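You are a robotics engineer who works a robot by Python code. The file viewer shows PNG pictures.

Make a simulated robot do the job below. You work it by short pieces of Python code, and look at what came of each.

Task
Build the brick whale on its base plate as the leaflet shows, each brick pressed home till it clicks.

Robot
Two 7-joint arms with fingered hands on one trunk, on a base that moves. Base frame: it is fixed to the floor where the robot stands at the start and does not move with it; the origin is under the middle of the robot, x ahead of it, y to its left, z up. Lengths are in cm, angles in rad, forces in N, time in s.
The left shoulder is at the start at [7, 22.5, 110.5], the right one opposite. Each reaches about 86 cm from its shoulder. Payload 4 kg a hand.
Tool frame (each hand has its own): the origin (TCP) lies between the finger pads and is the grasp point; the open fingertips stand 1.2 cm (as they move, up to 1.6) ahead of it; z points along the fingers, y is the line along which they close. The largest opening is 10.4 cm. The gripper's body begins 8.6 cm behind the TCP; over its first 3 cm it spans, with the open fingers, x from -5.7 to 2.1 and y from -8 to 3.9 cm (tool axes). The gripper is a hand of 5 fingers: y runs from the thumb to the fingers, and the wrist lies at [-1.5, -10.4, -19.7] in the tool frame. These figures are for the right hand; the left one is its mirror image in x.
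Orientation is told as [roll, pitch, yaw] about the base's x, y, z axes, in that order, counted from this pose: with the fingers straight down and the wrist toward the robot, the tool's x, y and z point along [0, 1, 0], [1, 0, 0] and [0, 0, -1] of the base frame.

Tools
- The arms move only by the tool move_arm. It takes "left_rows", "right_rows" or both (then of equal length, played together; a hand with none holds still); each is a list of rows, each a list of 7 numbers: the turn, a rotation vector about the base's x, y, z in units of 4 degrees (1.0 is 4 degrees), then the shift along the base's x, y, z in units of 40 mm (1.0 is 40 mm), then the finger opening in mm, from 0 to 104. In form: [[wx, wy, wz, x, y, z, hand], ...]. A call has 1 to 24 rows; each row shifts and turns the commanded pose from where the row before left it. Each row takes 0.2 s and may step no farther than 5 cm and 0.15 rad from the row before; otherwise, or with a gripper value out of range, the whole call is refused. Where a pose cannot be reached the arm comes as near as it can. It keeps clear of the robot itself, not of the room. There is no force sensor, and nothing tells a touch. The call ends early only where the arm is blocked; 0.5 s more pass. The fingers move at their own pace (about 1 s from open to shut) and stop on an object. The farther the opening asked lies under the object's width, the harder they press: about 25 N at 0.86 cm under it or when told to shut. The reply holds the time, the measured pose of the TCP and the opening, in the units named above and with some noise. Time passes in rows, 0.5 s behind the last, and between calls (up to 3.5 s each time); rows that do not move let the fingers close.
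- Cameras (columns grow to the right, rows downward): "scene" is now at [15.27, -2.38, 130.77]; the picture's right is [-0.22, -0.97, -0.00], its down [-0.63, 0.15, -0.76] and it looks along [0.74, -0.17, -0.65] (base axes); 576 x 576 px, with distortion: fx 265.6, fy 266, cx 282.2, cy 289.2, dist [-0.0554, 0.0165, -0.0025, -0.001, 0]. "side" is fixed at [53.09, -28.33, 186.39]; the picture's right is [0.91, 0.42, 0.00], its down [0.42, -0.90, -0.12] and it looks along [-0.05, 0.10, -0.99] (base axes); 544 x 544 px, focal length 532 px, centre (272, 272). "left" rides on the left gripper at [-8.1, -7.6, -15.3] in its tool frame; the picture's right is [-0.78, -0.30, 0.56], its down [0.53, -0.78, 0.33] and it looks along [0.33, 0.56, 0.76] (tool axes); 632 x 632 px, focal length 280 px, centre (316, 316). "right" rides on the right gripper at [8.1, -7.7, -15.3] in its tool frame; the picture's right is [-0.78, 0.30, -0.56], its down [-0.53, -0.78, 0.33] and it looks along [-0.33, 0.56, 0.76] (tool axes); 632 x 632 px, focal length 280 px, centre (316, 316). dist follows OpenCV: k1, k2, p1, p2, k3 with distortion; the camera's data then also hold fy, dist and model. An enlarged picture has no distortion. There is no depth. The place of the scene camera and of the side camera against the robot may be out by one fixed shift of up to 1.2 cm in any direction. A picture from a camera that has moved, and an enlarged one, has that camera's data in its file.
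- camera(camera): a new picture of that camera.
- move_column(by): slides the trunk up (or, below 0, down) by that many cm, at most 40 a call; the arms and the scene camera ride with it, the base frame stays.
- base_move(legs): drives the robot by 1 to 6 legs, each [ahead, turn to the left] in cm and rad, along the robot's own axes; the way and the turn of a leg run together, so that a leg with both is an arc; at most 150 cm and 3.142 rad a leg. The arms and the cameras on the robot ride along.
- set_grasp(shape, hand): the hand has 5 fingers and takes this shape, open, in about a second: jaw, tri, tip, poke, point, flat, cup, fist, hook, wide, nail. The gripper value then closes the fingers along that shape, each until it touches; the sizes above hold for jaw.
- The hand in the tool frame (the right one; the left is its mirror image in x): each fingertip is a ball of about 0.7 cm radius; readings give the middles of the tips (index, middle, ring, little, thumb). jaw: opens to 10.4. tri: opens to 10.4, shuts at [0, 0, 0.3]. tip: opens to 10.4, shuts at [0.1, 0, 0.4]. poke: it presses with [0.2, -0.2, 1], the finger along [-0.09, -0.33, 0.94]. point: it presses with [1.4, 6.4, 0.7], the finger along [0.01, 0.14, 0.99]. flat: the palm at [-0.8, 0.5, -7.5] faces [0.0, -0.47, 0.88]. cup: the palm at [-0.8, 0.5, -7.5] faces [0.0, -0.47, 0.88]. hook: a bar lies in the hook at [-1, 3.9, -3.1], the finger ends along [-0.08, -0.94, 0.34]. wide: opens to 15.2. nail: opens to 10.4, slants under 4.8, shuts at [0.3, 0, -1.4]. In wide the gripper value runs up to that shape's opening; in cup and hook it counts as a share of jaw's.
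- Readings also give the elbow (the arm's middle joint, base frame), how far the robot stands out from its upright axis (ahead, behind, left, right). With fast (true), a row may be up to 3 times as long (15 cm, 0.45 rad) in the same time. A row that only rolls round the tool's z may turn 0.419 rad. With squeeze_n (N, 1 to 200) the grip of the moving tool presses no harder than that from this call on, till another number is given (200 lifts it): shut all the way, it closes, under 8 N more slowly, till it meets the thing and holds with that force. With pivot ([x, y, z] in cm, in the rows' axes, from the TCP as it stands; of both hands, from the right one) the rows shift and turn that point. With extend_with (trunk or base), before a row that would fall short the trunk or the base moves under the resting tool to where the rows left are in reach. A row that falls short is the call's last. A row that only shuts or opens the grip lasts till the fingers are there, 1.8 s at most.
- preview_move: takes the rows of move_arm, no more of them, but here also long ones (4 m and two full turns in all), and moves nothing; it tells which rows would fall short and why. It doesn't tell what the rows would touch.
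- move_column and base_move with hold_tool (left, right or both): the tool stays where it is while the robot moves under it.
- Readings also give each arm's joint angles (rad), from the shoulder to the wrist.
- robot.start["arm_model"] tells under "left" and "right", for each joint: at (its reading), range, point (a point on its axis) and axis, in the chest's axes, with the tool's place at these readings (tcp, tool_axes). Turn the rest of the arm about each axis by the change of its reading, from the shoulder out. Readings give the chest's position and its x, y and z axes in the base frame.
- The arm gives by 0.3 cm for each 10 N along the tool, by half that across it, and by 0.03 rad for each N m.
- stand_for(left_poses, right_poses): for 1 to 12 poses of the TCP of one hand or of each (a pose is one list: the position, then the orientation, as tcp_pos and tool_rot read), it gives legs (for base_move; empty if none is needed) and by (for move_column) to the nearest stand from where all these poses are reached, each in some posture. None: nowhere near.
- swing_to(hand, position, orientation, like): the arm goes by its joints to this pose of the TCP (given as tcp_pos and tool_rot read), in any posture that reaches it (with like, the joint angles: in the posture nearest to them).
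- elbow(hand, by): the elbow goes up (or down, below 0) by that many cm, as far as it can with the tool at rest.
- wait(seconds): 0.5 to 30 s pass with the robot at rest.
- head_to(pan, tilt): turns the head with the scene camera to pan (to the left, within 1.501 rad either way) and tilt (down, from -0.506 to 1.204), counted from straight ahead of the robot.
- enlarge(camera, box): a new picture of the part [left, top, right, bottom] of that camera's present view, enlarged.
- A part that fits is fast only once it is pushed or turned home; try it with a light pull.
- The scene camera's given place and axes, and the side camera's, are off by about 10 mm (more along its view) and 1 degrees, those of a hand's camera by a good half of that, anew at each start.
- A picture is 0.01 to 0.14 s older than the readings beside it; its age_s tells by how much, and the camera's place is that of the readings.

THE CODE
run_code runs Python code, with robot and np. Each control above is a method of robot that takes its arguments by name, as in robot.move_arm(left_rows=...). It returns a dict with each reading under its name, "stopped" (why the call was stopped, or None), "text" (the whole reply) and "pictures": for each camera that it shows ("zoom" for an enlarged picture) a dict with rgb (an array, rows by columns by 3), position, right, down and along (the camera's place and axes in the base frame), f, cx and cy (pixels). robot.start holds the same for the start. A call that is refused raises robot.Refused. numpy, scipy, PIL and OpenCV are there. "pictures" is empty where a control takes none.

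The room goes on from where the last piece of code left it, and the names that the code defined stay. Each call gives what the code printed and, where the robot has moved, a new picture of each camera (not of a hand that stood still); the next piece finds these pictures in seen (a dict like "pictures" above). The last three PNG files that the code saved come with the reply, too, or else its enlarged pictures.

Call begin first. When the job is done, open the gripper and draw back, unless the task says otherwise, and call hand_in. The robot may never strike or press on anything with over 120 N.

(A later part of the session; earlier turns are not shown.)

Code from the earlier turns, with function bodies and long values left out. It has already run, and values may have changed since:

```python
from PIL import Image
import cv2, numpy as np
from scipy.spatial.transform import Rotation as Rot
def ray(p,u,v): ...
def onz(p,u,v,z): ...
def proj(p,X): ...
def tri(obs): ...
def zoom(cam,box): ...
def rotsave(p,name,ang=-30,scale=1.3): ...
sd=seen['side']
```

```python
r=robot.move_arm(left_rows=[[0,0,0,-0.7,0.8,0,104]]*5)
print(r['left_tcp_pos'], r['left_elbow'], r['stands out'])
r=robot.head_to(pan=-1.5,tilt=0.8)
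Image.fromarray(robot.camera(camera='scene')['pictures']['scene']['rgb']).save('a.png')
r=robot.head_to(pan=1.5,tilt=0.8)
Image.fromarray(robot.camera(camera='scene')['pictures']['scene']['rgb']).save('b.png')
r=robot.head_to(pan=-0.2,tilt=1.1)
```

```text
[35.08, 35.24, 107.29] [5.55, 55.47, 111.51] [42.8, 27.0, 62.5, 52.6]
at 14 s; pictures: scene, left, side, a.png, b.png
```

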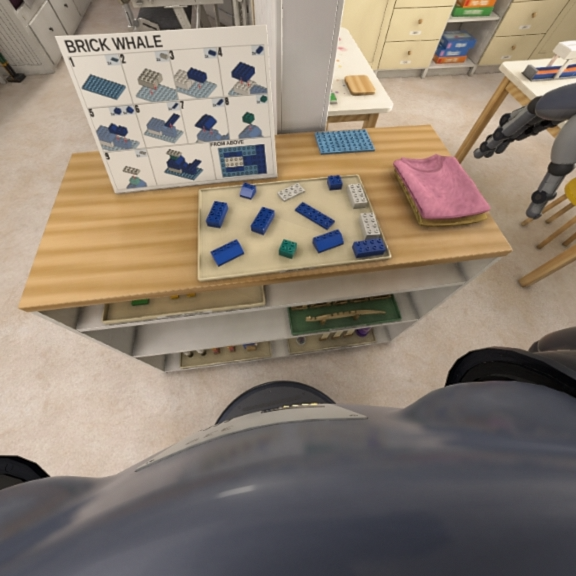

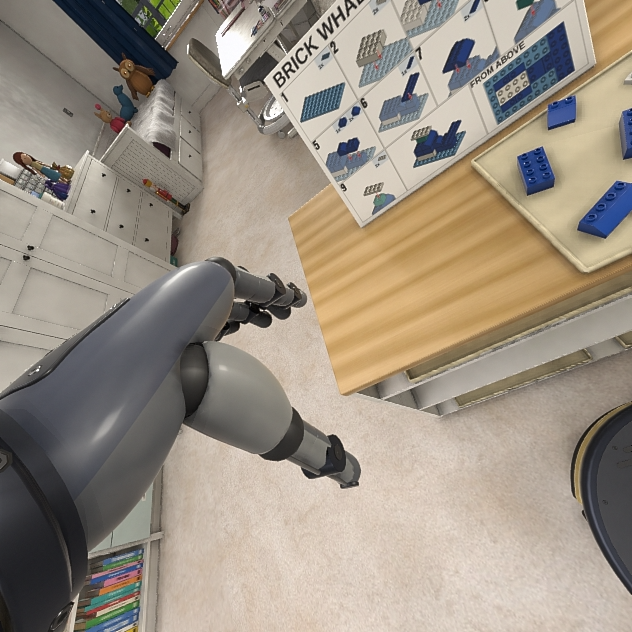

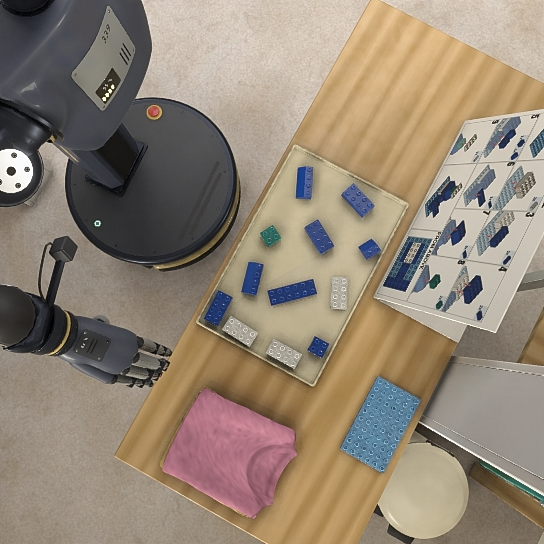

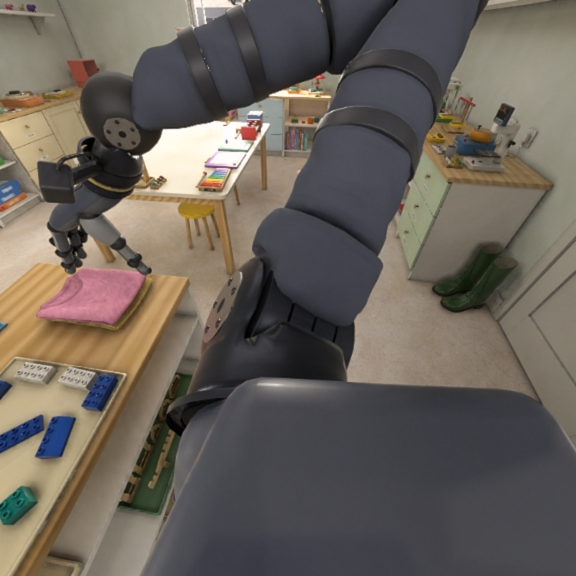

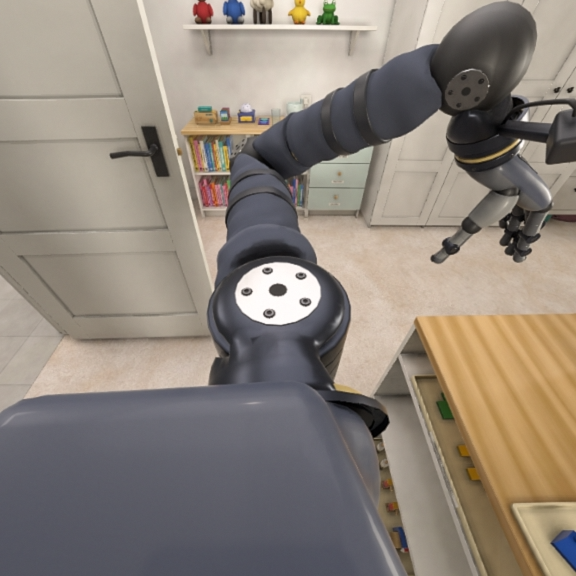

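```python
r=robot.base_move(legs=[[0,-1.28],[22.5,0],[0,1.48]])
print(r['text'])
r=robot.head_to(pan=-0.35,tilt=0.8)
```

```text
clock: 20.3
left_tcp_pos: [49.78, -2.72, 107.33]
left_tool_rot: [-0.001, -0.001, -0.835]
left_width: 10.39
left_shape: jaw
left_fingertips: [[-0.65, 5.81, 0.22], [1.03, 5.91, 0.37], [2.82, 6.0, 0.0], [4.33, 5.69, -1.91], [-0.11, -5.83, 0.22]]
left_joint angles: [1.597, 1.66, -0.881, 2.358, 1.658, -1.587, 0.717]
left_elbow: [44.83, 33.08, 111.62]
right_tcp_pos: [-4.93, -50.57, 102.92]
right_tool_rot: [-0.001, -0.001, -0.835]
right_width: 10.36
right_shape: jaw
right_fingertips: [[0.66, 5.85, 0.3], [-1.11, 5.92, 0.38], [-2.82, 5.94, 0.04], [-4.28, 5.72, -1.91], [-0.05, -5.86, 0.28]]
right_joint angles: [0.613, 2.421, -0.534, 2.412, 1.965, -0.639, 0.408]
right_elbow: [-37.03, -26.09, 131.1]
trunk travel left (down, up): [-60.0, 34.0]
robot x, y, heading: [0.17, 0.07, -0.835]
stands out: [43.0, 27.0, 62.5, 52.6]
chest position: [-0.1, 0.01, 110.48]
chest axes: [[0.6707, -0.7418, -0.0001], [0.7418, 0.6707, 0.0], [0.0001, 0.0, 1.0]]
head pan, tilt: [-0.199, 1.1]
stopped in leg 1: the robot was blocked (the scanner: something stands in an arm's way); the commanded pose is now the measured one
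at 22 s; pictures: scene, right, left, side
```

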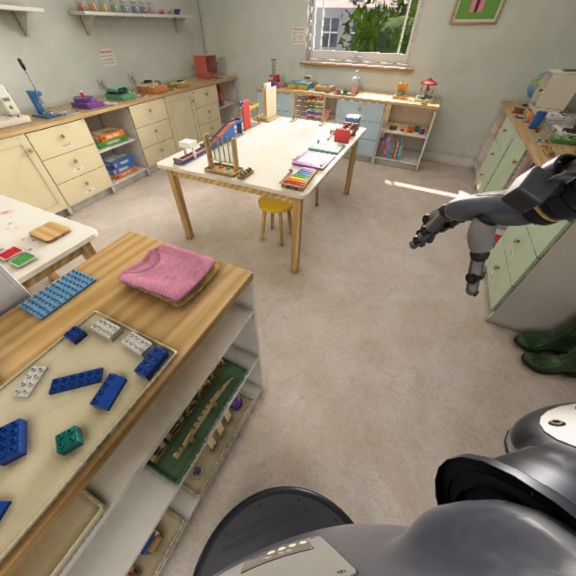

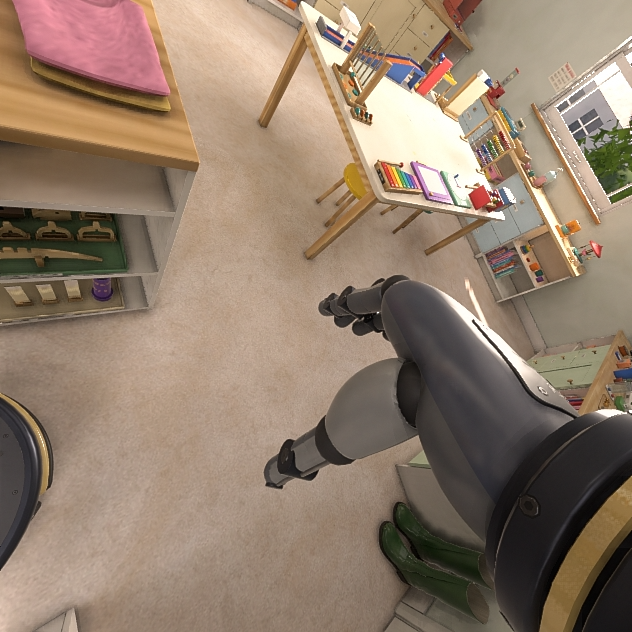

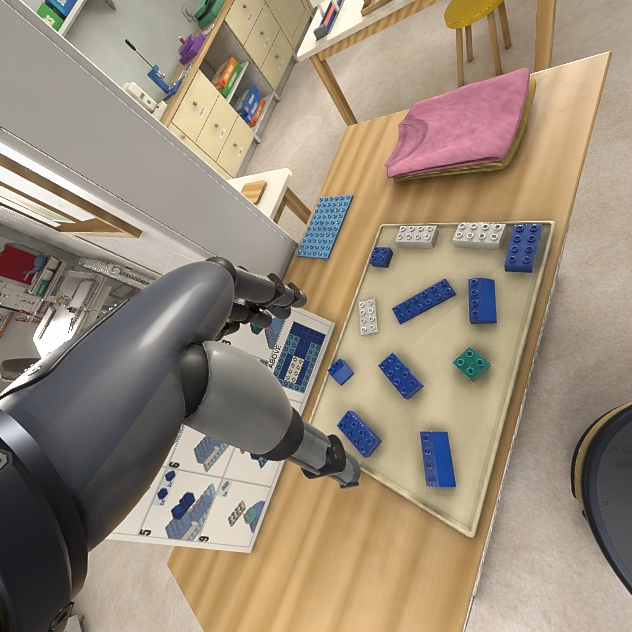

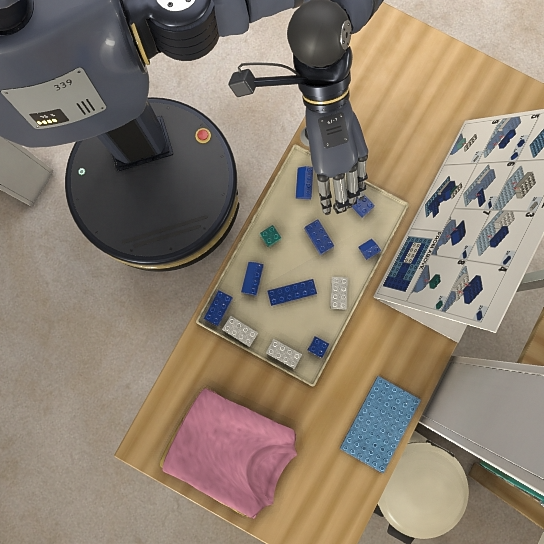

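```python
sd=seen['side']
for uv in [(52,172),(28,205),(0,135)]: print(onz(sd,*uv,0))
print(onz(seen['right'],76,608,0))
for uv in [(150,307),(0,325)]: print('shelf foot',onz(seen['right'],*uv,0))
print('tab corner',tri([(seen['right'],199,163),(seen['left'],611,52),(seen['side'],115,457),(seen['scene'],253,273)]))
r=robot.head_to(pan=-1.5,tilt=0.5)
```

```text
[-43.23  -8.92   0.  ]
[-45.43 -23.32   0.  ]
[-66.81  -4.52  -0.  ]
[-41.95 -22.64   0.  ]
shelf foot [ 37.3  -61.74   0.  ]
shelf foot [ 39.96 -21.99  -0.  ]
tab corner (array([ 35.46, -62.43,  77.76]), [0.68, 0.26, 0.94, 0.83])
at 23 s; pictures: scene, side
```

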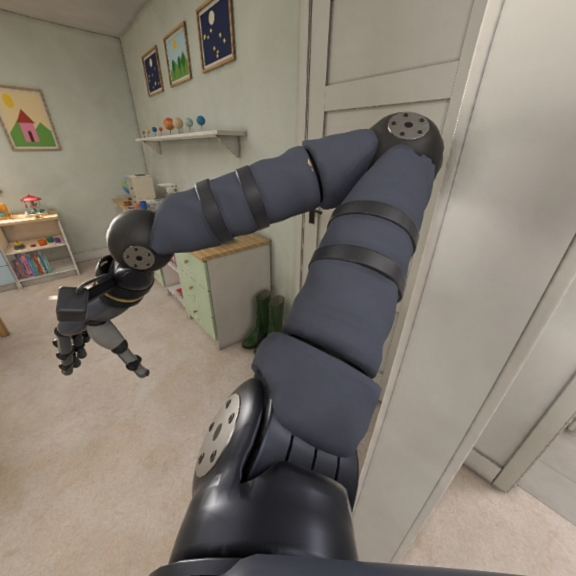

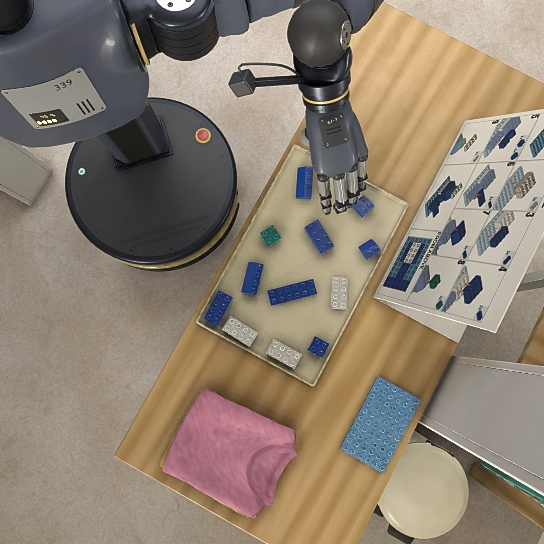

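```python
r=robot.base_move(legs=[[7.5,0]])
print(r['stopped'], r['robot x, y, heading'], r['right_elbow'])
h=r['robot x, y, heading'][2]
r=robot.move_arm(right_rows=[[0,0,0,0.7*np.cos(h-0)+0.25*-np.sin(h),0.7*np.sin(h)+0.25*np.cos(h),0,104]]*7)
print(r['stopped'], r['right_tcp_pos'], r['right_elbow'], r['stands out'])
```

```text
None [5.02, -5.57, -0.838] [-31.96, -31.97, 131.34]
None [18.37, -65.98, 102.76] [-17.15, -48.6, 132.38] [61.3, 27.0, 62.5, 53.4]
at 26 s; pictures: scene, right, left, side
```

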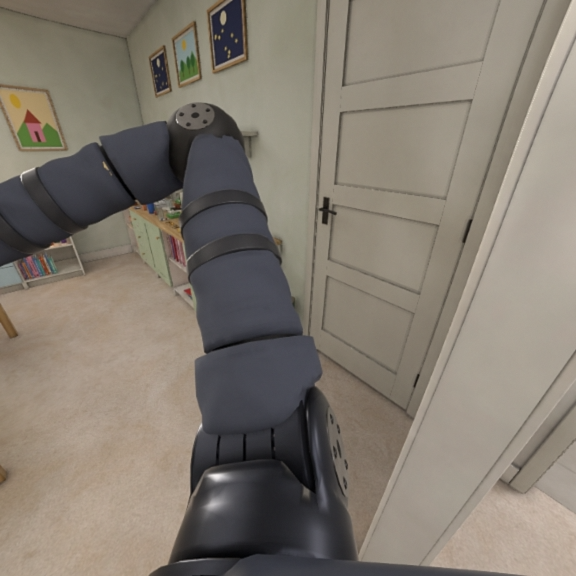

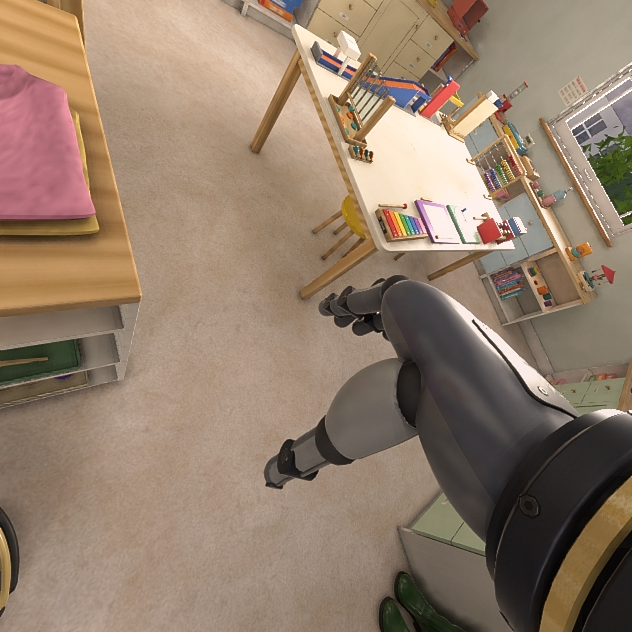

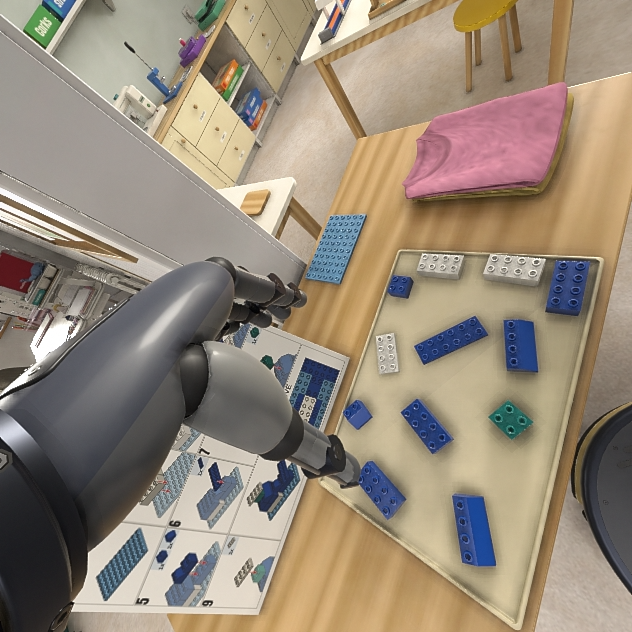

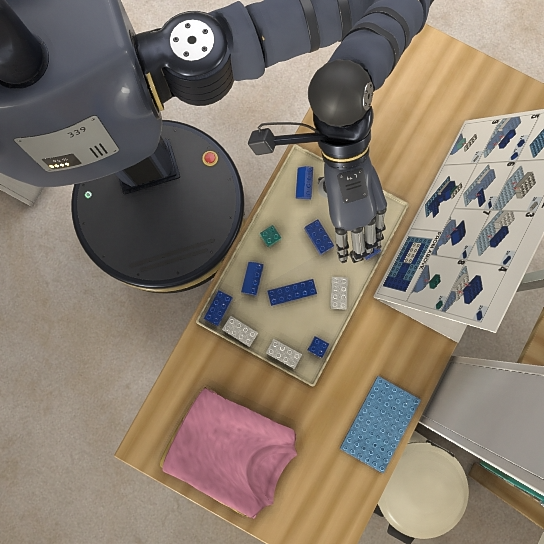

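```python
r=robot.head_to(pan=-0.35,tilt=0.8)
r=robot.base_move(legs=[[0,-0.38],[7,0],[0,-0.26],[8.5,0],[0,1.68]])
print(r['text'])
```

```text
clock: 36.1
left_tcp_pos: [36.16, 20.59, 107.22]
left_tool_rot: [0.0, 0.0, 0.193]
left_width: 10.39
left_shape: jaw
left_fingertips: [[-0.65, 5.81, 0.22], [1.03, 5.91, 0.37], [2.82, 6.0, 0.0], [4.33, 5.69, -1.91], [-0.11, -5.83, 0.22]]
left_joint angles: [1.593, 1.662, -0.88, 2.36, 1.658, -1.583, 0.719]
left_elbow: [3.11, 34.96, 111.92]
right_tcp_pos: [67.02, -40.27, 102.6]
right_tool_rot: [0.0, 0.001, 0.194]
right_width: 10.39
right_shape: jaw
right_fingertips: [[0.66, 5.85, 0.3], [-1.11, 5.92, 0.38], [-2.82, 5.94, 0.04], [-4.28, 5.72, -1.91], [-0.05, -5.86, 0.28]]
right_joint angles: [-0.353, 2.354, 0.325, 1.943, 1.745, -0.698, 0.815]
right_elbow: [33.66, -61.81, 132.24]
trunk travel left (down, up): [-60.0, 34.0]
robot x, y, heading: [8.32, -20.49, 0.19]
stands out: [61.4, 27.0, 62.5, 53.5]
chest position: [8.23, -20.59, 110.5]
chest axes: [[0.9813, 0.1923, -0.0001], [-0.1923, 0.9813, 0.0002], [0.0002, -0.0002, 1.0]]
head pan, tilt: [-0.351, 0.799]
at 36 s; pictures: scene, right, left, side
```

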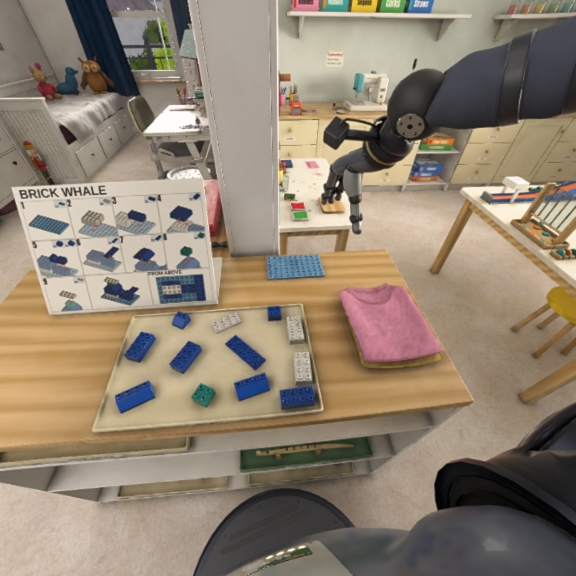

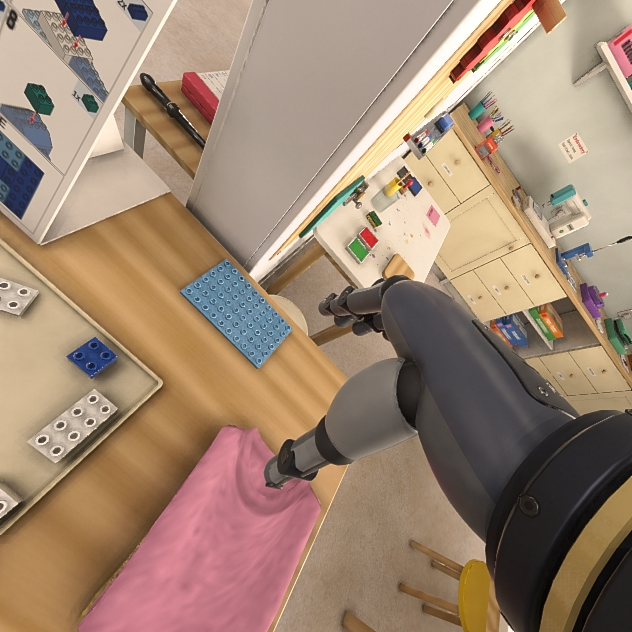

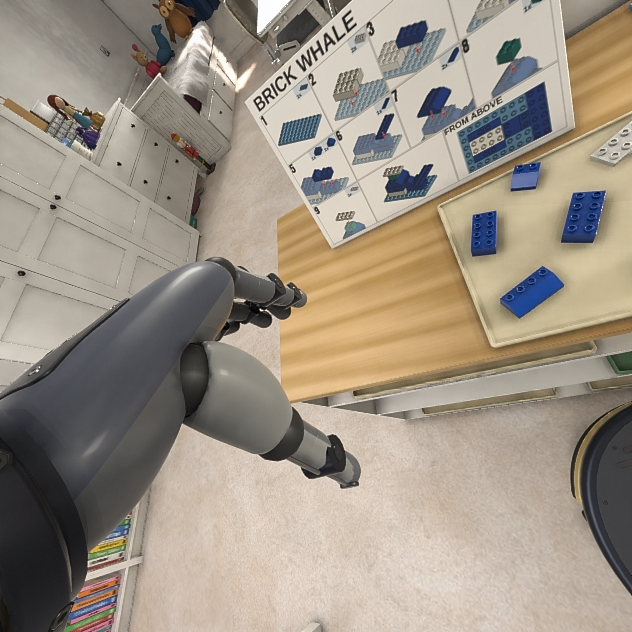

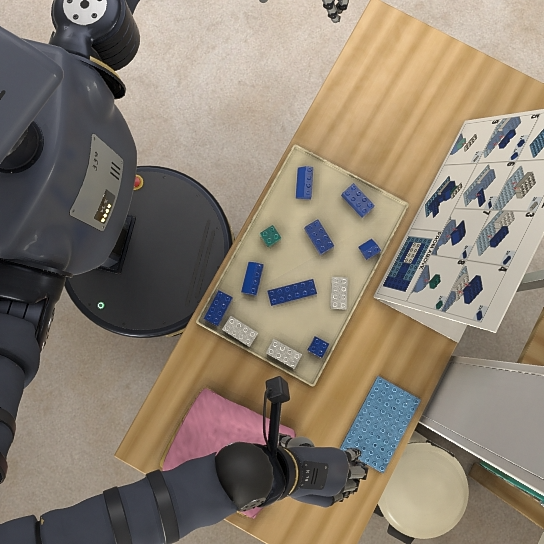

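```python
R0=np.array([[0,1,0],[1,0,0],[0,0,-1]],float)
def Rt(rpy): return Rot.from_euler('xyz',rpy).as_matrix()@R0
def rpy_of(R): return Rot.from_matrix(R@R0.T).as_euler('xyz')
def Ryaw(y,pitch=0,roll=0): return Rt([roll,pitch,y])
last={'r':r}
def meas(hand='right',r=None):
    r=r or last['r']; return np.array(r[hand+'_tcp_pos'],float), Rt(r[hand+'_tool_rot'])
cmd={}
def sync(hand='right'):
    p,R=meas(hand); g=cmd.get(hand,{}).get('g',104); cmd[hand]={'p':p,'R':R,'g':g}
sync('right'); sync('left')
def mkrows(p0,Ra,p1,Rb,g,step=3.0,rstep=0.12,n=None):
    dp=np.array(p1,float)-p0; w=Rot.from_matrix(Rb@Ra.T).as_rotvec()
    if n is None: n=max(1,int(np.ceil(max(np.linalg.norm(dp)/step,np.linalg.norm(w)/rstep)-1e-9)))
    return [list(map(float,list(w/n/np.radians(4))+list(dp/n/4)+[g]))]*n
def go(p=None,R=None,g=None,hand='right',step=3.0,rstep=0.12,n=None,quiet=False,hold=0,**kw):
    c=cmd[hand]
    p=c['p'] if p is None else np.array(p,float); R=c['R'] if R is None else R; g=c['g'] if g is None else g
    rows=mkrows(c['p'],c['R'],p,R,g,step,rstep,n)+[[0,0,0,0,0,0,g]]*hold
    for i in range(0,len(rows),24):
        r=robot.move_arm(**{hand+'_rows':rows[i:i+24]},**kw); last['r']=r
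        if r['stopped']:
            print('STOPPED:',r['stopped']); c['g']=g; sync(hand); return r
    c['p']=p.copy(); c['R']=R.copy(); c['g']=g
    mp,mR=meas(hand)
    if not quiet: print(hand,'cmd',p,'err',mp-p,'rerr(mrad)',1000*Rot.from_matrix(mR@R.T).as_rotvec(),'w',r[hand+'_width'])
    if 'short' in r['text']: print([l for l in r['text'].split('\n') if 'short' in l])
    return r
def rel(d,hand='right',**kw): return go(cmd[hand]['p']+np.array(d,float),hand=hand,**kw)
def shape(s,hand='right'):
    r=robot.set_grasp(shape=s,hand=hand); last['r']=r; cmd[hand]['g']=104; return r
def prev(p,R,hand='right'):
    c=cmd[hand]; print(robot.preview_move(**{hand+'_rows':mkrows(c['p'],c['R'],p,R,c['g'],step=8,rstep=0.3)})['text'])
go([70,-42,95],Ryaw(0))
for s in ['tip','tri']:
    shape(s)
    for g in [104,75,64,42,32,10]:
        r=go(g=g,quiet=True); print(s,g,r['right_width'],r['right_fingertips'])
        if g==32: Image.fromarray(robot.camera(camera='right')['pictures']['right']['rgb']).save(s+'.png')
r=go(g=42)
print({k:v for k,v in r.items() if k not in('text','pictures')})
print(r['pictures'].keys())
```

```text
right cmd [ 70. -42.  95.] err [-0.24 -0.34  0.14] rerr(mrad) [-1.  0. -1.] w 10.39
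tip 104 9.9 [[0.06, 5.87, 0.25], [-0.9, -0.47, -4.73], [-2.54, -0.67, -5.51], [-3.68, -0.81, -6.12], [0.01, -5.99, 0.21]]
tip 75 7.2 [[-0.09, 4.42, 0.4], [-0.92, -0.39, -4.86], [-2.54, -0.67, -5.51], [-3.57, -0.78, -6.2], [-0.02, -4.49, 0.37]]
tip 64 6.16 [[0.02, 3.79, 0.48], [-0.91, -0.39, -4.67], [-2.54, -0.67, -5.51], [-3.75, -0.78, -6.16], [-0.05, -3.94, 0.34]]
tip 42 4.18 [[-0.02, 2.66, 0.46], [-0.91, -0.39, -4.67], [-2.54, -0.67, -5.51], [-3.65, -0.82, -6.22], [0.0, -2.9, 0.31]]
tip 32 2.84 [[0.01, 2.31, 0.37], [-0.91, -0.39, -4.67], [-2.54, -0.67, -5.51], [-3.62, -0.78, -6.08], [0.04, -2.43, 0.33]]
tip 10 0.86 [[0.1, 1.23, 0.39], [-0.92, -0.27, -4.75], [-2.53, -0.73, -5.56], [-3.72, -0.79, -6.23], [-0.02, -1.32, 0.3]]
tri 104 10.33 [[0.97, 5.81, 0.26], [-1.0, 5.91, 0.37], [-2.53, -0.73, -5.56], [-3.72, -0.79, -6.23], [0.03, -5.91, 0.3]]
tri 75 7.29 [[0.88, 4.41, 0.38], [-0.94, 4.39, 0.35], [-2.51, -0.7, -5.49], [-3.61, -0.84, -6.19], [-0.08, -4.45, 0.31]]
tri 64 6.2 [[0.77, 3.93, 0.4], [-0.76, 3.87, 0.34], [-2.55, -0.69, -5.59], [-3.61, -0.84, -6.19], [-0.01, -3.91, 0.34]]
tri 42 4.3 [[0.92, 2.72, 0.36], [-0.86, 2.77, 0.4], [-2.46, -0.74, -5.47], [-3.63, -0.77, -6.16], [0.04, -2.89, 0.29]]
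tri 32 3.05 [[0.92, 2.31, 0.45], [-0.95, 2.29, 0.42], [-2.5, -0.75, -5.55], [-3.71, -0.82, -6.22], [-0.06, -2.37, 0.25]]
tri 10 0.84 [[0.86, 1.09, 0.39], [-0.86, 1.15, 0.35], [-2.47, -0.72, -5.58], [-3.64, -0.79, -6.2], [-0.04, -1.21, 0.31]]
right cmd [ 70. -42.  95.] err [-0.22 -0.31  0.14] rerr(mrad) [-1. -2. -0.] w 4.09
{'stopped': None, 'clock': 52.1, 'left_tcp_pos': [36.18, 20.59, 107.22], 'left_tool_rot': [0.0, 0.0, 0.193], 'left_width': 10.39, 'left_shape': 'jaw', 'left_fingertips': [[-0.65, 5.81, 0.22], [1.03, 5.91, 0.37], [2.82, 6.0, 0.0], [4.33, 5.69, -1.91], [-0.11, -5.83, 0.22]], 'left_joint angles': [1.592, 1.663, -0.88, 2.361, 1.658, -1.583, 0.717], 'left_elbow': [3.11, 34.96, 111.92], 'right_tcp_pos': [69.78, -42.31, 95.14], 'right_tool_rot': [-0.001, -0.002, 0.0], 'right_width': 4.09, 'right_shape': 'tri', 'right_fingertips': [[0.86, 2.77, 0.34], [-0.89, 2.88, 0.39], [-2.47, -0.72, -5.58], [-3.69, -0.8, -6.24], [0.05, -2.94, 0.31]], 'right_joint angles': [-0.585, 2.334, 0.358, 1.916, 1.388, -0.696, 1.232], 'right_elbow': [38.36, -61.36, 128.91], "right joints allow a turn about the tool's z of": [1.745, -2.443], 'trunk travel left (down, up)': [-60.0, 34.0], 'robot x, y, heading': [8.32, -20.49, 0.188], 'stands out': [62.4, 27.0, 62.5, 53.9], 'chest position': [8.22, -20.57, 110.52], 'chest axes': [[0.9815, 0.1915, -0.0001], [-0.1915, 0.9815, 0.0], [0.0001, 0.0001, 1.0]], 'head pan, tilt': [-0.351, 0.799]}
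dict_keys([])
at 52 s; pictures: scene, right, side, tip.png, tri.png
```

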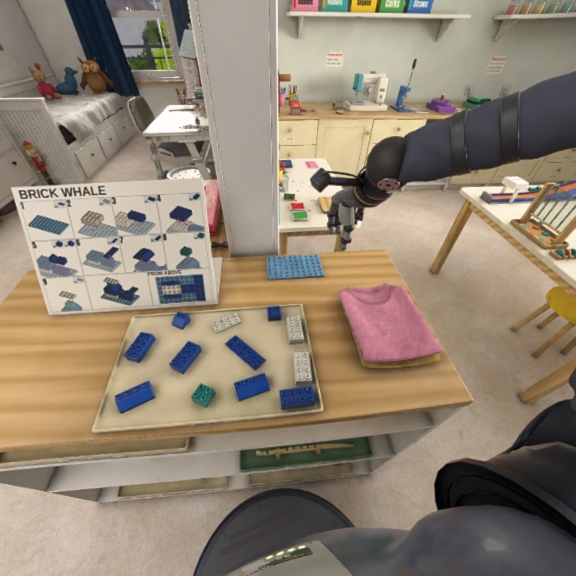

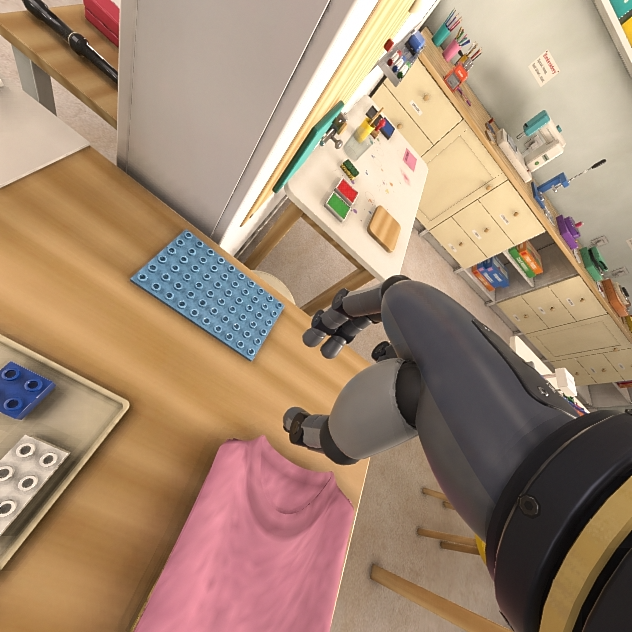

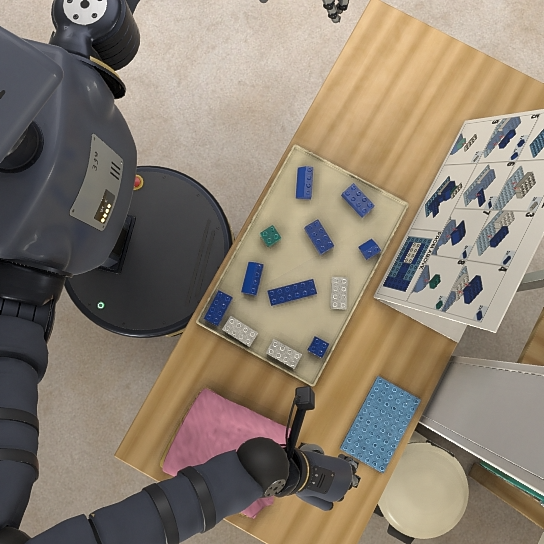

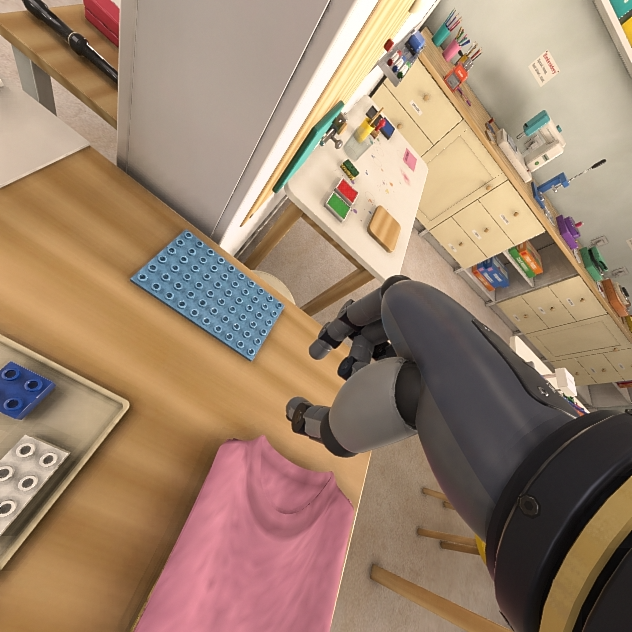

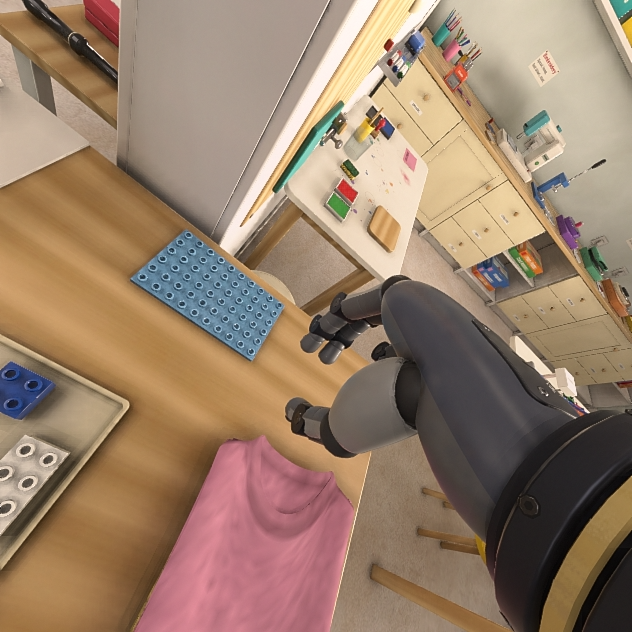

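```python
r=go([77,-40,88],Ryaw(0),g=42)
pic=robot.camera(camera='right')['pictures']['right']
uv=proj(pic,[[76,-27,78.5],[85.5,-27.5,78.5],[85,-44,78.5],[75,-43,78.5]]); print(uv)
c=uv.mean(0); z=zoom('right',[c[0]-125,c[1]-125,c[0]+125,c[1]+125])
print({a:b for a,b in z.items() if a!='rgb'}); print({a:b for a,b in pic.items() if a!='rgb'})
z2=zoom('right',[c[0]-100,c[1]-70,c[0]+5,c[1]+35])
```

```text
right cmd [ 77. -40.  88.] err [ 0.05 -0.06  0.07] rerr(mrad) [-1.  2.  0.] w 4.09
[[107.51 322.21]
 [184.22 245.92]
 [317.56 338.85]
 [277.39 422.36]]
{'position': array([ 69.27, -31.89, 103.42]), 'right': array([ 0.3 , -0.78,  0.56]), 'down': array([-0.78, -0.54, -0.33]), 'along': array([ 0.56, -0.33, -0.76]), 'f': 708.4, 'cx': 553.6, 'cy': 275.6, 'age_s': 0.121}
{'position': array([ 69.27, -31.89, 103.42]), 'right': array([ 0.3 , -0.78,  0.56]), 'down': array([-0.78, -0.54, -0.33]), 'along': array([ 0.56, -0.33, -0.76]), 'f': 280.2, 'cx': 316.0, 'cy': 316.0, 'age_s': 0.121}
at 53 s; pictures: scene, right, side, 069_zoom.png, 070_zoom.png
```

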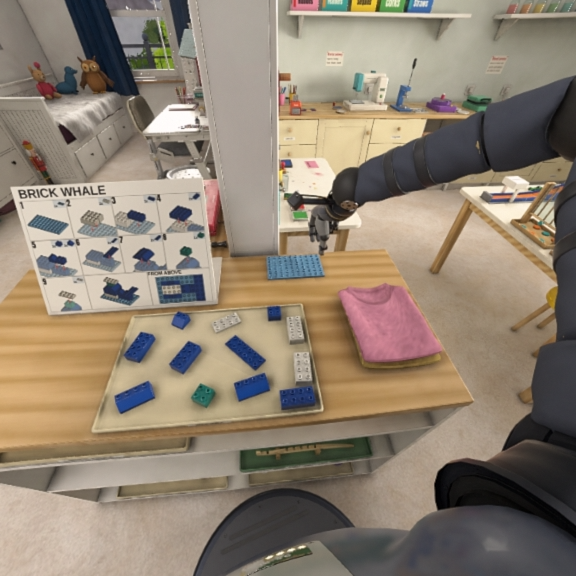

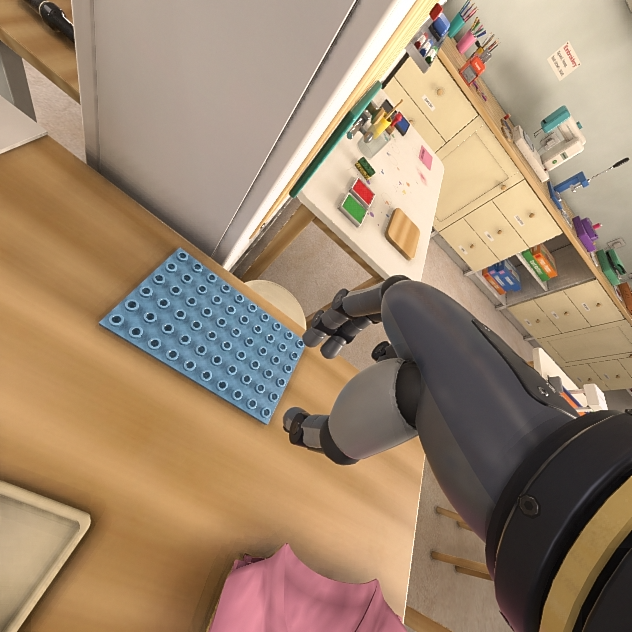

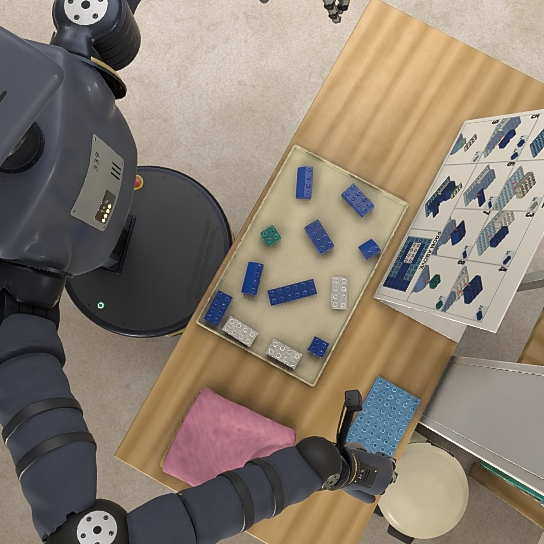

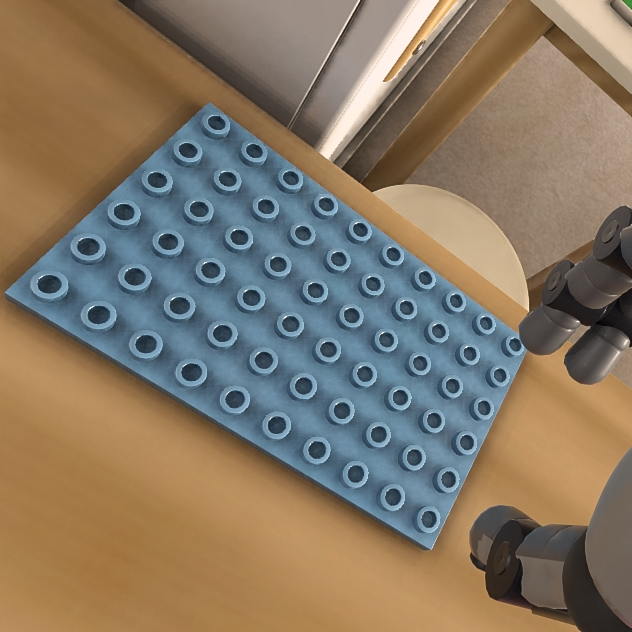

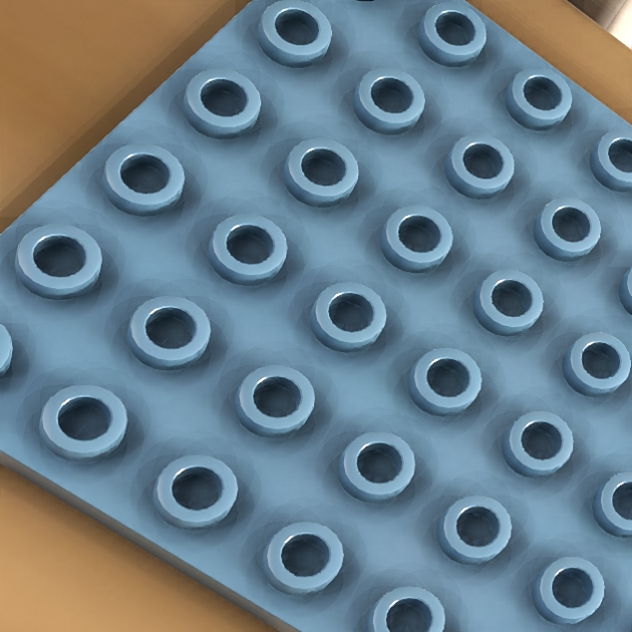

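```python
src = r'''
import numpy as np, cv2
from scipy.spatial.transform import Rotation as Rot
from scipy.ndimage import map_coordinates
from scipy.optimize import least_squares
from PIL import Image, ImageDraw
DIM=dict(P=1.6,ro=0.46,ri=0.28,hs=0.36,H=1.92,T=0.64,gap=0.01,lip=0.64,TB=0.64)
def T_(R=np.eye(3),t=(0,0,0)):
    M=np.eye(4);M[:3,:3]=R;M[:3,3]=t;return M
def Rz(a): return Rot.from_euler('z',a).as_matrix()
def inv(M): return np.linalg.inv(M)
def app(M,X): return np.asarray(X,float)@M[:3,:3].T+M[:3,3]
def dT(x): return T_(Rot.from_rotvec(x[3:6]).as_matrix(),x[:3])
def vec(M): return np.r_[M[:3,3],Rot.from_matrix(M[:3,:3]).as_rotvec()]
def yawof(M): return np.arctan2(M[1,0],M[0,0])
class Part:
    # origin: bottom centre; slope: studs on the -x row, falls toward +x
    def __init__(s,nx,ny,h,slope=False): s.nx,s.ny,s.hk,s.slope=nx,ny,h,slope
    def geom(s,D=None):
        D=D or DIM; P=D['P']; h=D[s.hk]; a=s.nx*P/2-D['gap']; b=s.ny*P/2-D['gap']
        prof=[(-a,0),(a,0),(a,D['lip']),(0,h),(-a,h)] if s.slope else [(-a,0),(a,0),(a,h),(-a,h)]
        studs=[((i-(s.nx-1)/2)*P,(j-(s.ny-1)/2)*P) for i in range(1 if s.slope else s.nx) for j in range(s.ny)]
        n=len(prof); N=[]
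        for k in range(n):
            d=np.subtract(prof[(k+1)%n],prof[k]); v=np.array([d[1],0,-d[0]]); N.append(v/np.linalg.norm(v))
        planes=[(N[k],N[k]@np.array([prof[k][0],0,prof[k][1]])) for k in range(n)]+[(np.array([0,1.,0]),b),(np.array([0,-1.,0]),b)]
        edges=[]
        for k in range(n):
            x,z=prof[k]; x2,z2=prof[(k+1)%n]
            edges.append(((x,-b,z),(x,b,z),N[k],N[k-1]))
            for sg in(1,-1): edges.append(((x,sg*b,z),(x2,sg*b,z2),N[k],np.array([0,sg,0.])))
        return planes,edges,np.array(studs),h
    def samples(s,D=None,nc=16,ds=0.2):
        D=D or DIM
        planes,edges,studs,h=s.geom(D); X=[];Tn=[];K=[];N1=[];N2=[]
        L0=[np.linalg.norm(np.subtract(e[1],e[0])) for e in s.geom(DIM0)[1]]
        for (A,B,n1,n2),l0 in zip(edges,L0):
            A=np.array(A,float);B=np.array(B,float);m=max(2,int(l0/ds))
            t=(np.arange(m)+0.5)/m
            X.append(A+t[:,None]*(B-A));Tn.append(np.tile((B-A)/np.linalg.norm(B-A),(m,1)));K+=[(3 if max(A[2],B[2])<1e-6 else 0)]*m
            N1.append(np.tile(n1,(m,1)));N2.append(np.tile(n2,(m,1)))
        an=np.arange(nc)*2*np.pi/nc+0.1; c=np.c_[np.cos(an),np.sin(an),0*an]; tg=np.c_[-np.sin(an),np.cos(an),0*an]; up=np.tile([0,0,1.],(nc,1))
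        for sx,sy in studs:
            for k,(rr,zz) in zip((1,2,4),((D['ro'],h+D['hs']),(D['ri'],h+D['hs']),(D['ro'],h))):
                X.append(c*rr+[sx,sy,zz]);Tn.append(tg);K+=[k]*nc
                N1.append(c if k==4 else up);N2.append(c if k==4 else up)
        return np.vstack(X),np.vstack(Tn),np.array(K),np.vstack(N1),np.vstack(N2)
    def blocks(s,X,C,eps=0.02):
        # X points and C camera in this part's frame: is the way blocked?
        planes,edges,studs,h=s.geom(); d=C-X; t0=np.zeros(len(X)); t1=np.ones(len(X))
        for n,o in planes:
            num=o-eps-X@n; den=d@n; den=np.where(abs(den)<1e-9,1e-9,den); t=num/den
            t1=np.where(den>0,np.minimum(t1,t),t1); t0=np.where(den<0,np.maximum(t0,t),t0)
        bl=t0<t1
        dz=np.where(abs(d[:,2])<1e-9,1e-9,d[:,2]); ta=(h-X[:,2])/dz; tb=(h+DIM['hs']-eps-X[:,2])/dz
        lo=np.maximum(np.minimum(ta,tb),0); hi=np.minimum(np.maximum(ta,tb),1); ok=lo<hi
        if ok.any():
            Xo=X[ok,None,:2]-studs[None]; do=d[ok,None,:2]
            t=np.clip(-(Xo*do).sum(2)/((do*do).sum(2)+1e-12),lo[ok,None],hi[ok,None])
            bl[ok]|=(np.linalg.norm(Xo+t[...,None]*do,axis=2)<DIM['ro']-eps).any(1)
        return bl
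DIM0=dict(DIM)
def camT(p):
    U,_,V=np.linalg.svd(np.c_[p['right'],p['down'],p['along']]); return T_(U@V,p['position'])
def pj(p,Xc): return np.c_[p['cx']-0.5+p['f']*Xc[:,0]/Xc[:,2],p['cy']-0.5+p['f']*Xc[:,1]/Xc[:,2]]
def prep(p,sig=1.0):
    k='_im%g'%sig
    if k not in p:
        im=np.log(p['rgb'].astype(np.float32)+25.0); p[k]=cv2.GaussianBlur(im,(0,0),sig)
    return p[k]
def visible(p,obj,Tc,occ=(),spheres=(),kinds=(0,1,2,3,4),nc=16):
    # obj: list of (Part, T in object frame); Tc: object -> camera; occ: list of (Part, T to camera)
    out=[]; allp=[(q,Tc@M) for q,M in obj]+list(occ)
    for ip,(q,M) in enumerate(obj):
        X,Tn,K,N1,N2=q.samples(nc=nc); Mc=Tc@M; C=inv(Mc)[:3,3]; v=C-X; v/=np.linalg.norm(v,axis=1)[:,None]
        f1=(v*N1).sum(1);f2=(v*N2).sum(1)
        ok=(np.maximum(f1,f2)>0.03)&np.isin(K,kinds); ok&=~((K==4)&(f1<0.2))
        Xc=app(Mc,X); uv=pj(p,Xc); Hh,W=p['rgb'].shape[:2]
        ok&=(uv[:,0]>4)&(uv[:,0]<W-5)&(uv[:,1]>4)&(uv[:,1]<Hh-5)&(Xc[:,2]>1)
        for q2,M2 in allp:
            if not ok.any(): break
            Mi=inv(M2); idx=np.where(ok)[0]; ok[idx[q2.blocks(app(Mi,Xc[idx]),Mi[:3,3])]]=False
        for c,rr in spheres:
            t=np.clip((Xc@c)/(Xc*Xc).sum(1),0,1); ok&=np.linalg.norm(Xc*t[:,None]-c,axis=1)>rr
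        idx=np.where(ok)[0]
        out.append((app(M,X[idx]),Tn[idx]@M[:3,:3].T,K[idx],np.full(len(idx),ip),idx))
    return [np.concatenate([o[i] for o in out]) for i in range(5)]
def search(p,Tc,X,Tn,L,sig=1.0):
    im=prep(p,sig); uv=pj(p,app(Tc,X)); t=pj(p,app(Tc,X+0.01*Tn))-uv; t/=np.linalg.norm(t,axis=1)[:,None]+1e-12; n=np.c_[-t[:,1],t[:,0]]
    s=np.arange(-L-1,L+1.01,0.5); prof=0
    for o in(-1.5,0,1.5):
        Q=uv[:,None]+s[None,:,None]*n[:,None]+o*t[:,None]
        prof=prof+np.stack([map_coordinates(im[...,c],[Q[...,1],Q[...,0]],order=1,mode='nearest') for c in range(3)],2)/3
    g=np.linalg.norm(prof[:,2:]-prof[:,:-2],axis=2); s=s[1:-1]
    pk=(g[:,1:-1]>=g[:,2:])&(g[:,1:-1]>g[:,:-2])
    sc=np.minimum(g[:,1:-1],0.15)**0.7*pk*np.exp(-0.5*(s[1:-1]/(0.7*L))**2)[None]; k=sc.argmax(1)+1; i=np.arange(len(X))
    a,b,c=g[i,k-1],g[i,k],g[i,k+1]; off=s[k]+0.5*np.clip(0.5*(a-c)/(a-2*b+c-1e-9),-1,1)
    w=np.clip(b/0.06,0,1)*(sc.max(1)>0)*(b>0.012)
    return uv+off[:,None]*n,n,w
def fit(views,obj,T0,dof=(0,1,2,3,4,5),Ls=(12,8,5,3,2.5,2.5),kinds=(0,1,2,3,4),nc=16,prior=None):
    # views: list of (pic, W (frame -> camera), occ [(Part,T in frame)], spheres in frame); T0: object -> frame
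    T=T0.copy(); dof=list(dof)
    for L in Ls:
        data=[]
        for p,W,occ,sph in views:
            X,Tn,K,_,_=visible(p,obj,W@T,[(q,W@M) for q,M in occ],[(app(W,c),r) for c,r in sph],kinds,nc)
            if len(X)==0: continue
            q,n,w=search(p,W@T,X,Tn,L,1.0 if L<7 else 1.5); data.append((p,W,X,q,n,w))
        def res(x,raw=False):
            y=np.zeros(6);y[dof]=x; M=T@dT(y)
            r=np.concatenate([((pj(p,app(W@M,X))-q)*n).sum(1)*(1 if raw else np.sqrt(w)) for p,W,X,q,n,w in data])
            return r
        o=least_squares(res,np.zeros(len(dof)),loss='cauchy',f_scale=max(0.5,L/5),x_scale=np.array([1,1,1,.2,.2,.2])[dof],max_nfev=25)
        y=np.zeros(6);y[dof]=o.x; T=T@dT(y)
    r=res(o.x,True); w=np.concatenate([d[5] for d in data]); good=(abs(r)<1.0)&(w>0.2)
    return T,dict(n=len(r),inl=round(float(good.mean()),2),rms=round(float(np.sqrt(np.mean(r[good]**2))),2))
def overlay(p,items,name,scale=1.5,crop=None):
    im=Image.fromarray(p['rgb']); im=im.resize((int(im.width*scale),int(im.height*scale)),Image.BICUBIC); d=ImageDraw.Draw(im)
    for obj,Tc,occ,col in items:
        X=visible(p,obj,Tc,occ)[0]
        if len(X)==0: continue
        for u,v in (pj(p,app(Tc,X))+0.5)*scale-0.5: d.rectangle([round(u),round(v),round(u)+1,round(v)+1],fill=col)
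    if crop: im=im.crop([int(c*scale) for c in crop])
    if name: im.save(name)
    return im
def pnp(p,X,uv):
    K=np.array([[p['f'],0,p['cx']],[0,p['f'],p['cy']],[0,0,1]])
    ok,rv,tv=cv2.solvePnP(np.array(X,float),np.array(uv,float),K,None,flags=cv2.SOLVEPNP_SQPNP)
    return T_(cv2.Rodrigues(rv)[0],tv[:,0])
'''
open('vis.py','w').write(src); exec(src)
BASE=Part(10,6,'TB'); I4=np.eye(4)
zt=DIM['TB']+DIM['hs']
Tc=pnp(z,[[-7.2,-4,zt],[-7.2,4,zt],[7.2,4,zt],[7.2,-4,zt]],[[49,284],[217,122],[515,344],[429,517]])
Tc,info=fit([(z,I4,[],[])],[(BASE,I4)],Tc,Ls=(4,3,2.5),kinds=(1,2)); print(info, vec(camT(z)@Tc))
def fitdims(views,obj,T,keys,kinds=(0,1,2,3,4),L=3,it=3):
    for _ in range(it):
        data=[]
        for p,W,occ,sph in views:
            X,Tn,K,ip,idx=visible(p,obj,W@T,[(q,W@M) for q,M in occ],[],kinds); q,n,w=search(p,W@T,X,Tn,L); data.append((p,W,idx,q,n,w))
        def res(x):
            D=dict(DIM); D.update(zip(keys,x[6:])); Xa=obj[0][0].samples(D)[0]; M=T@dT(x[:6])
            return np.concatenate([((pj(p,app(W@M,Xa[idx]))-q)*n).sum(1)*np.sqrt(w) for p,W,idx,q,n,w in data])
        o=least_squares(res,np.r_[np.zeros(6),[DIM[k] for k in keys]],loss='cauchy',f_scale=0.7)
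        T=T@dT(o.x[:6]); DIM.update(zip(keys,map(float,o.x[6:]))); print({k:round(DIM[k],3) for k in keys})
    return T
Tc=fitdims([(z,I4,[],[]),(z2,inv(camT(z2))@camT(z)*0+I4,[],[])],[(BASE,I4)],Tc,['ro','ri','hs','TB','gap'],L=4)
print(vec(camT(z)@Tc))
overlay(z,[([(BASE,I4)],Tc,[],'red')],'a.png'); overlay(z2,[([(BASE,I4)],Tc,[],'red')],'b.png');
```

```text
{'n': 1920, 'inl': 0.96, 'rms': 0.23} [ 79.94 -34.82  77.47   0.01  -0.    -1.65]
{'ro': 0.464, 'ri': 0.291, 'hs': 0.417, 'TB': 0.58, 'gap': 0.019}
{'ro': 0.464, 'ri': 0.291, 'hs': 0.42, 'TB': 0.576, 'gap': 0.018}
{'ro': 0.464, 'ri': 0.291, 'hs': 0.42, 'TB': 0.576, 'gap': 0.018}
[ 79.94 -34.82  77.48   0.01  -0.    -1.65]
at 53 s; pictures: a.png, b.png
```

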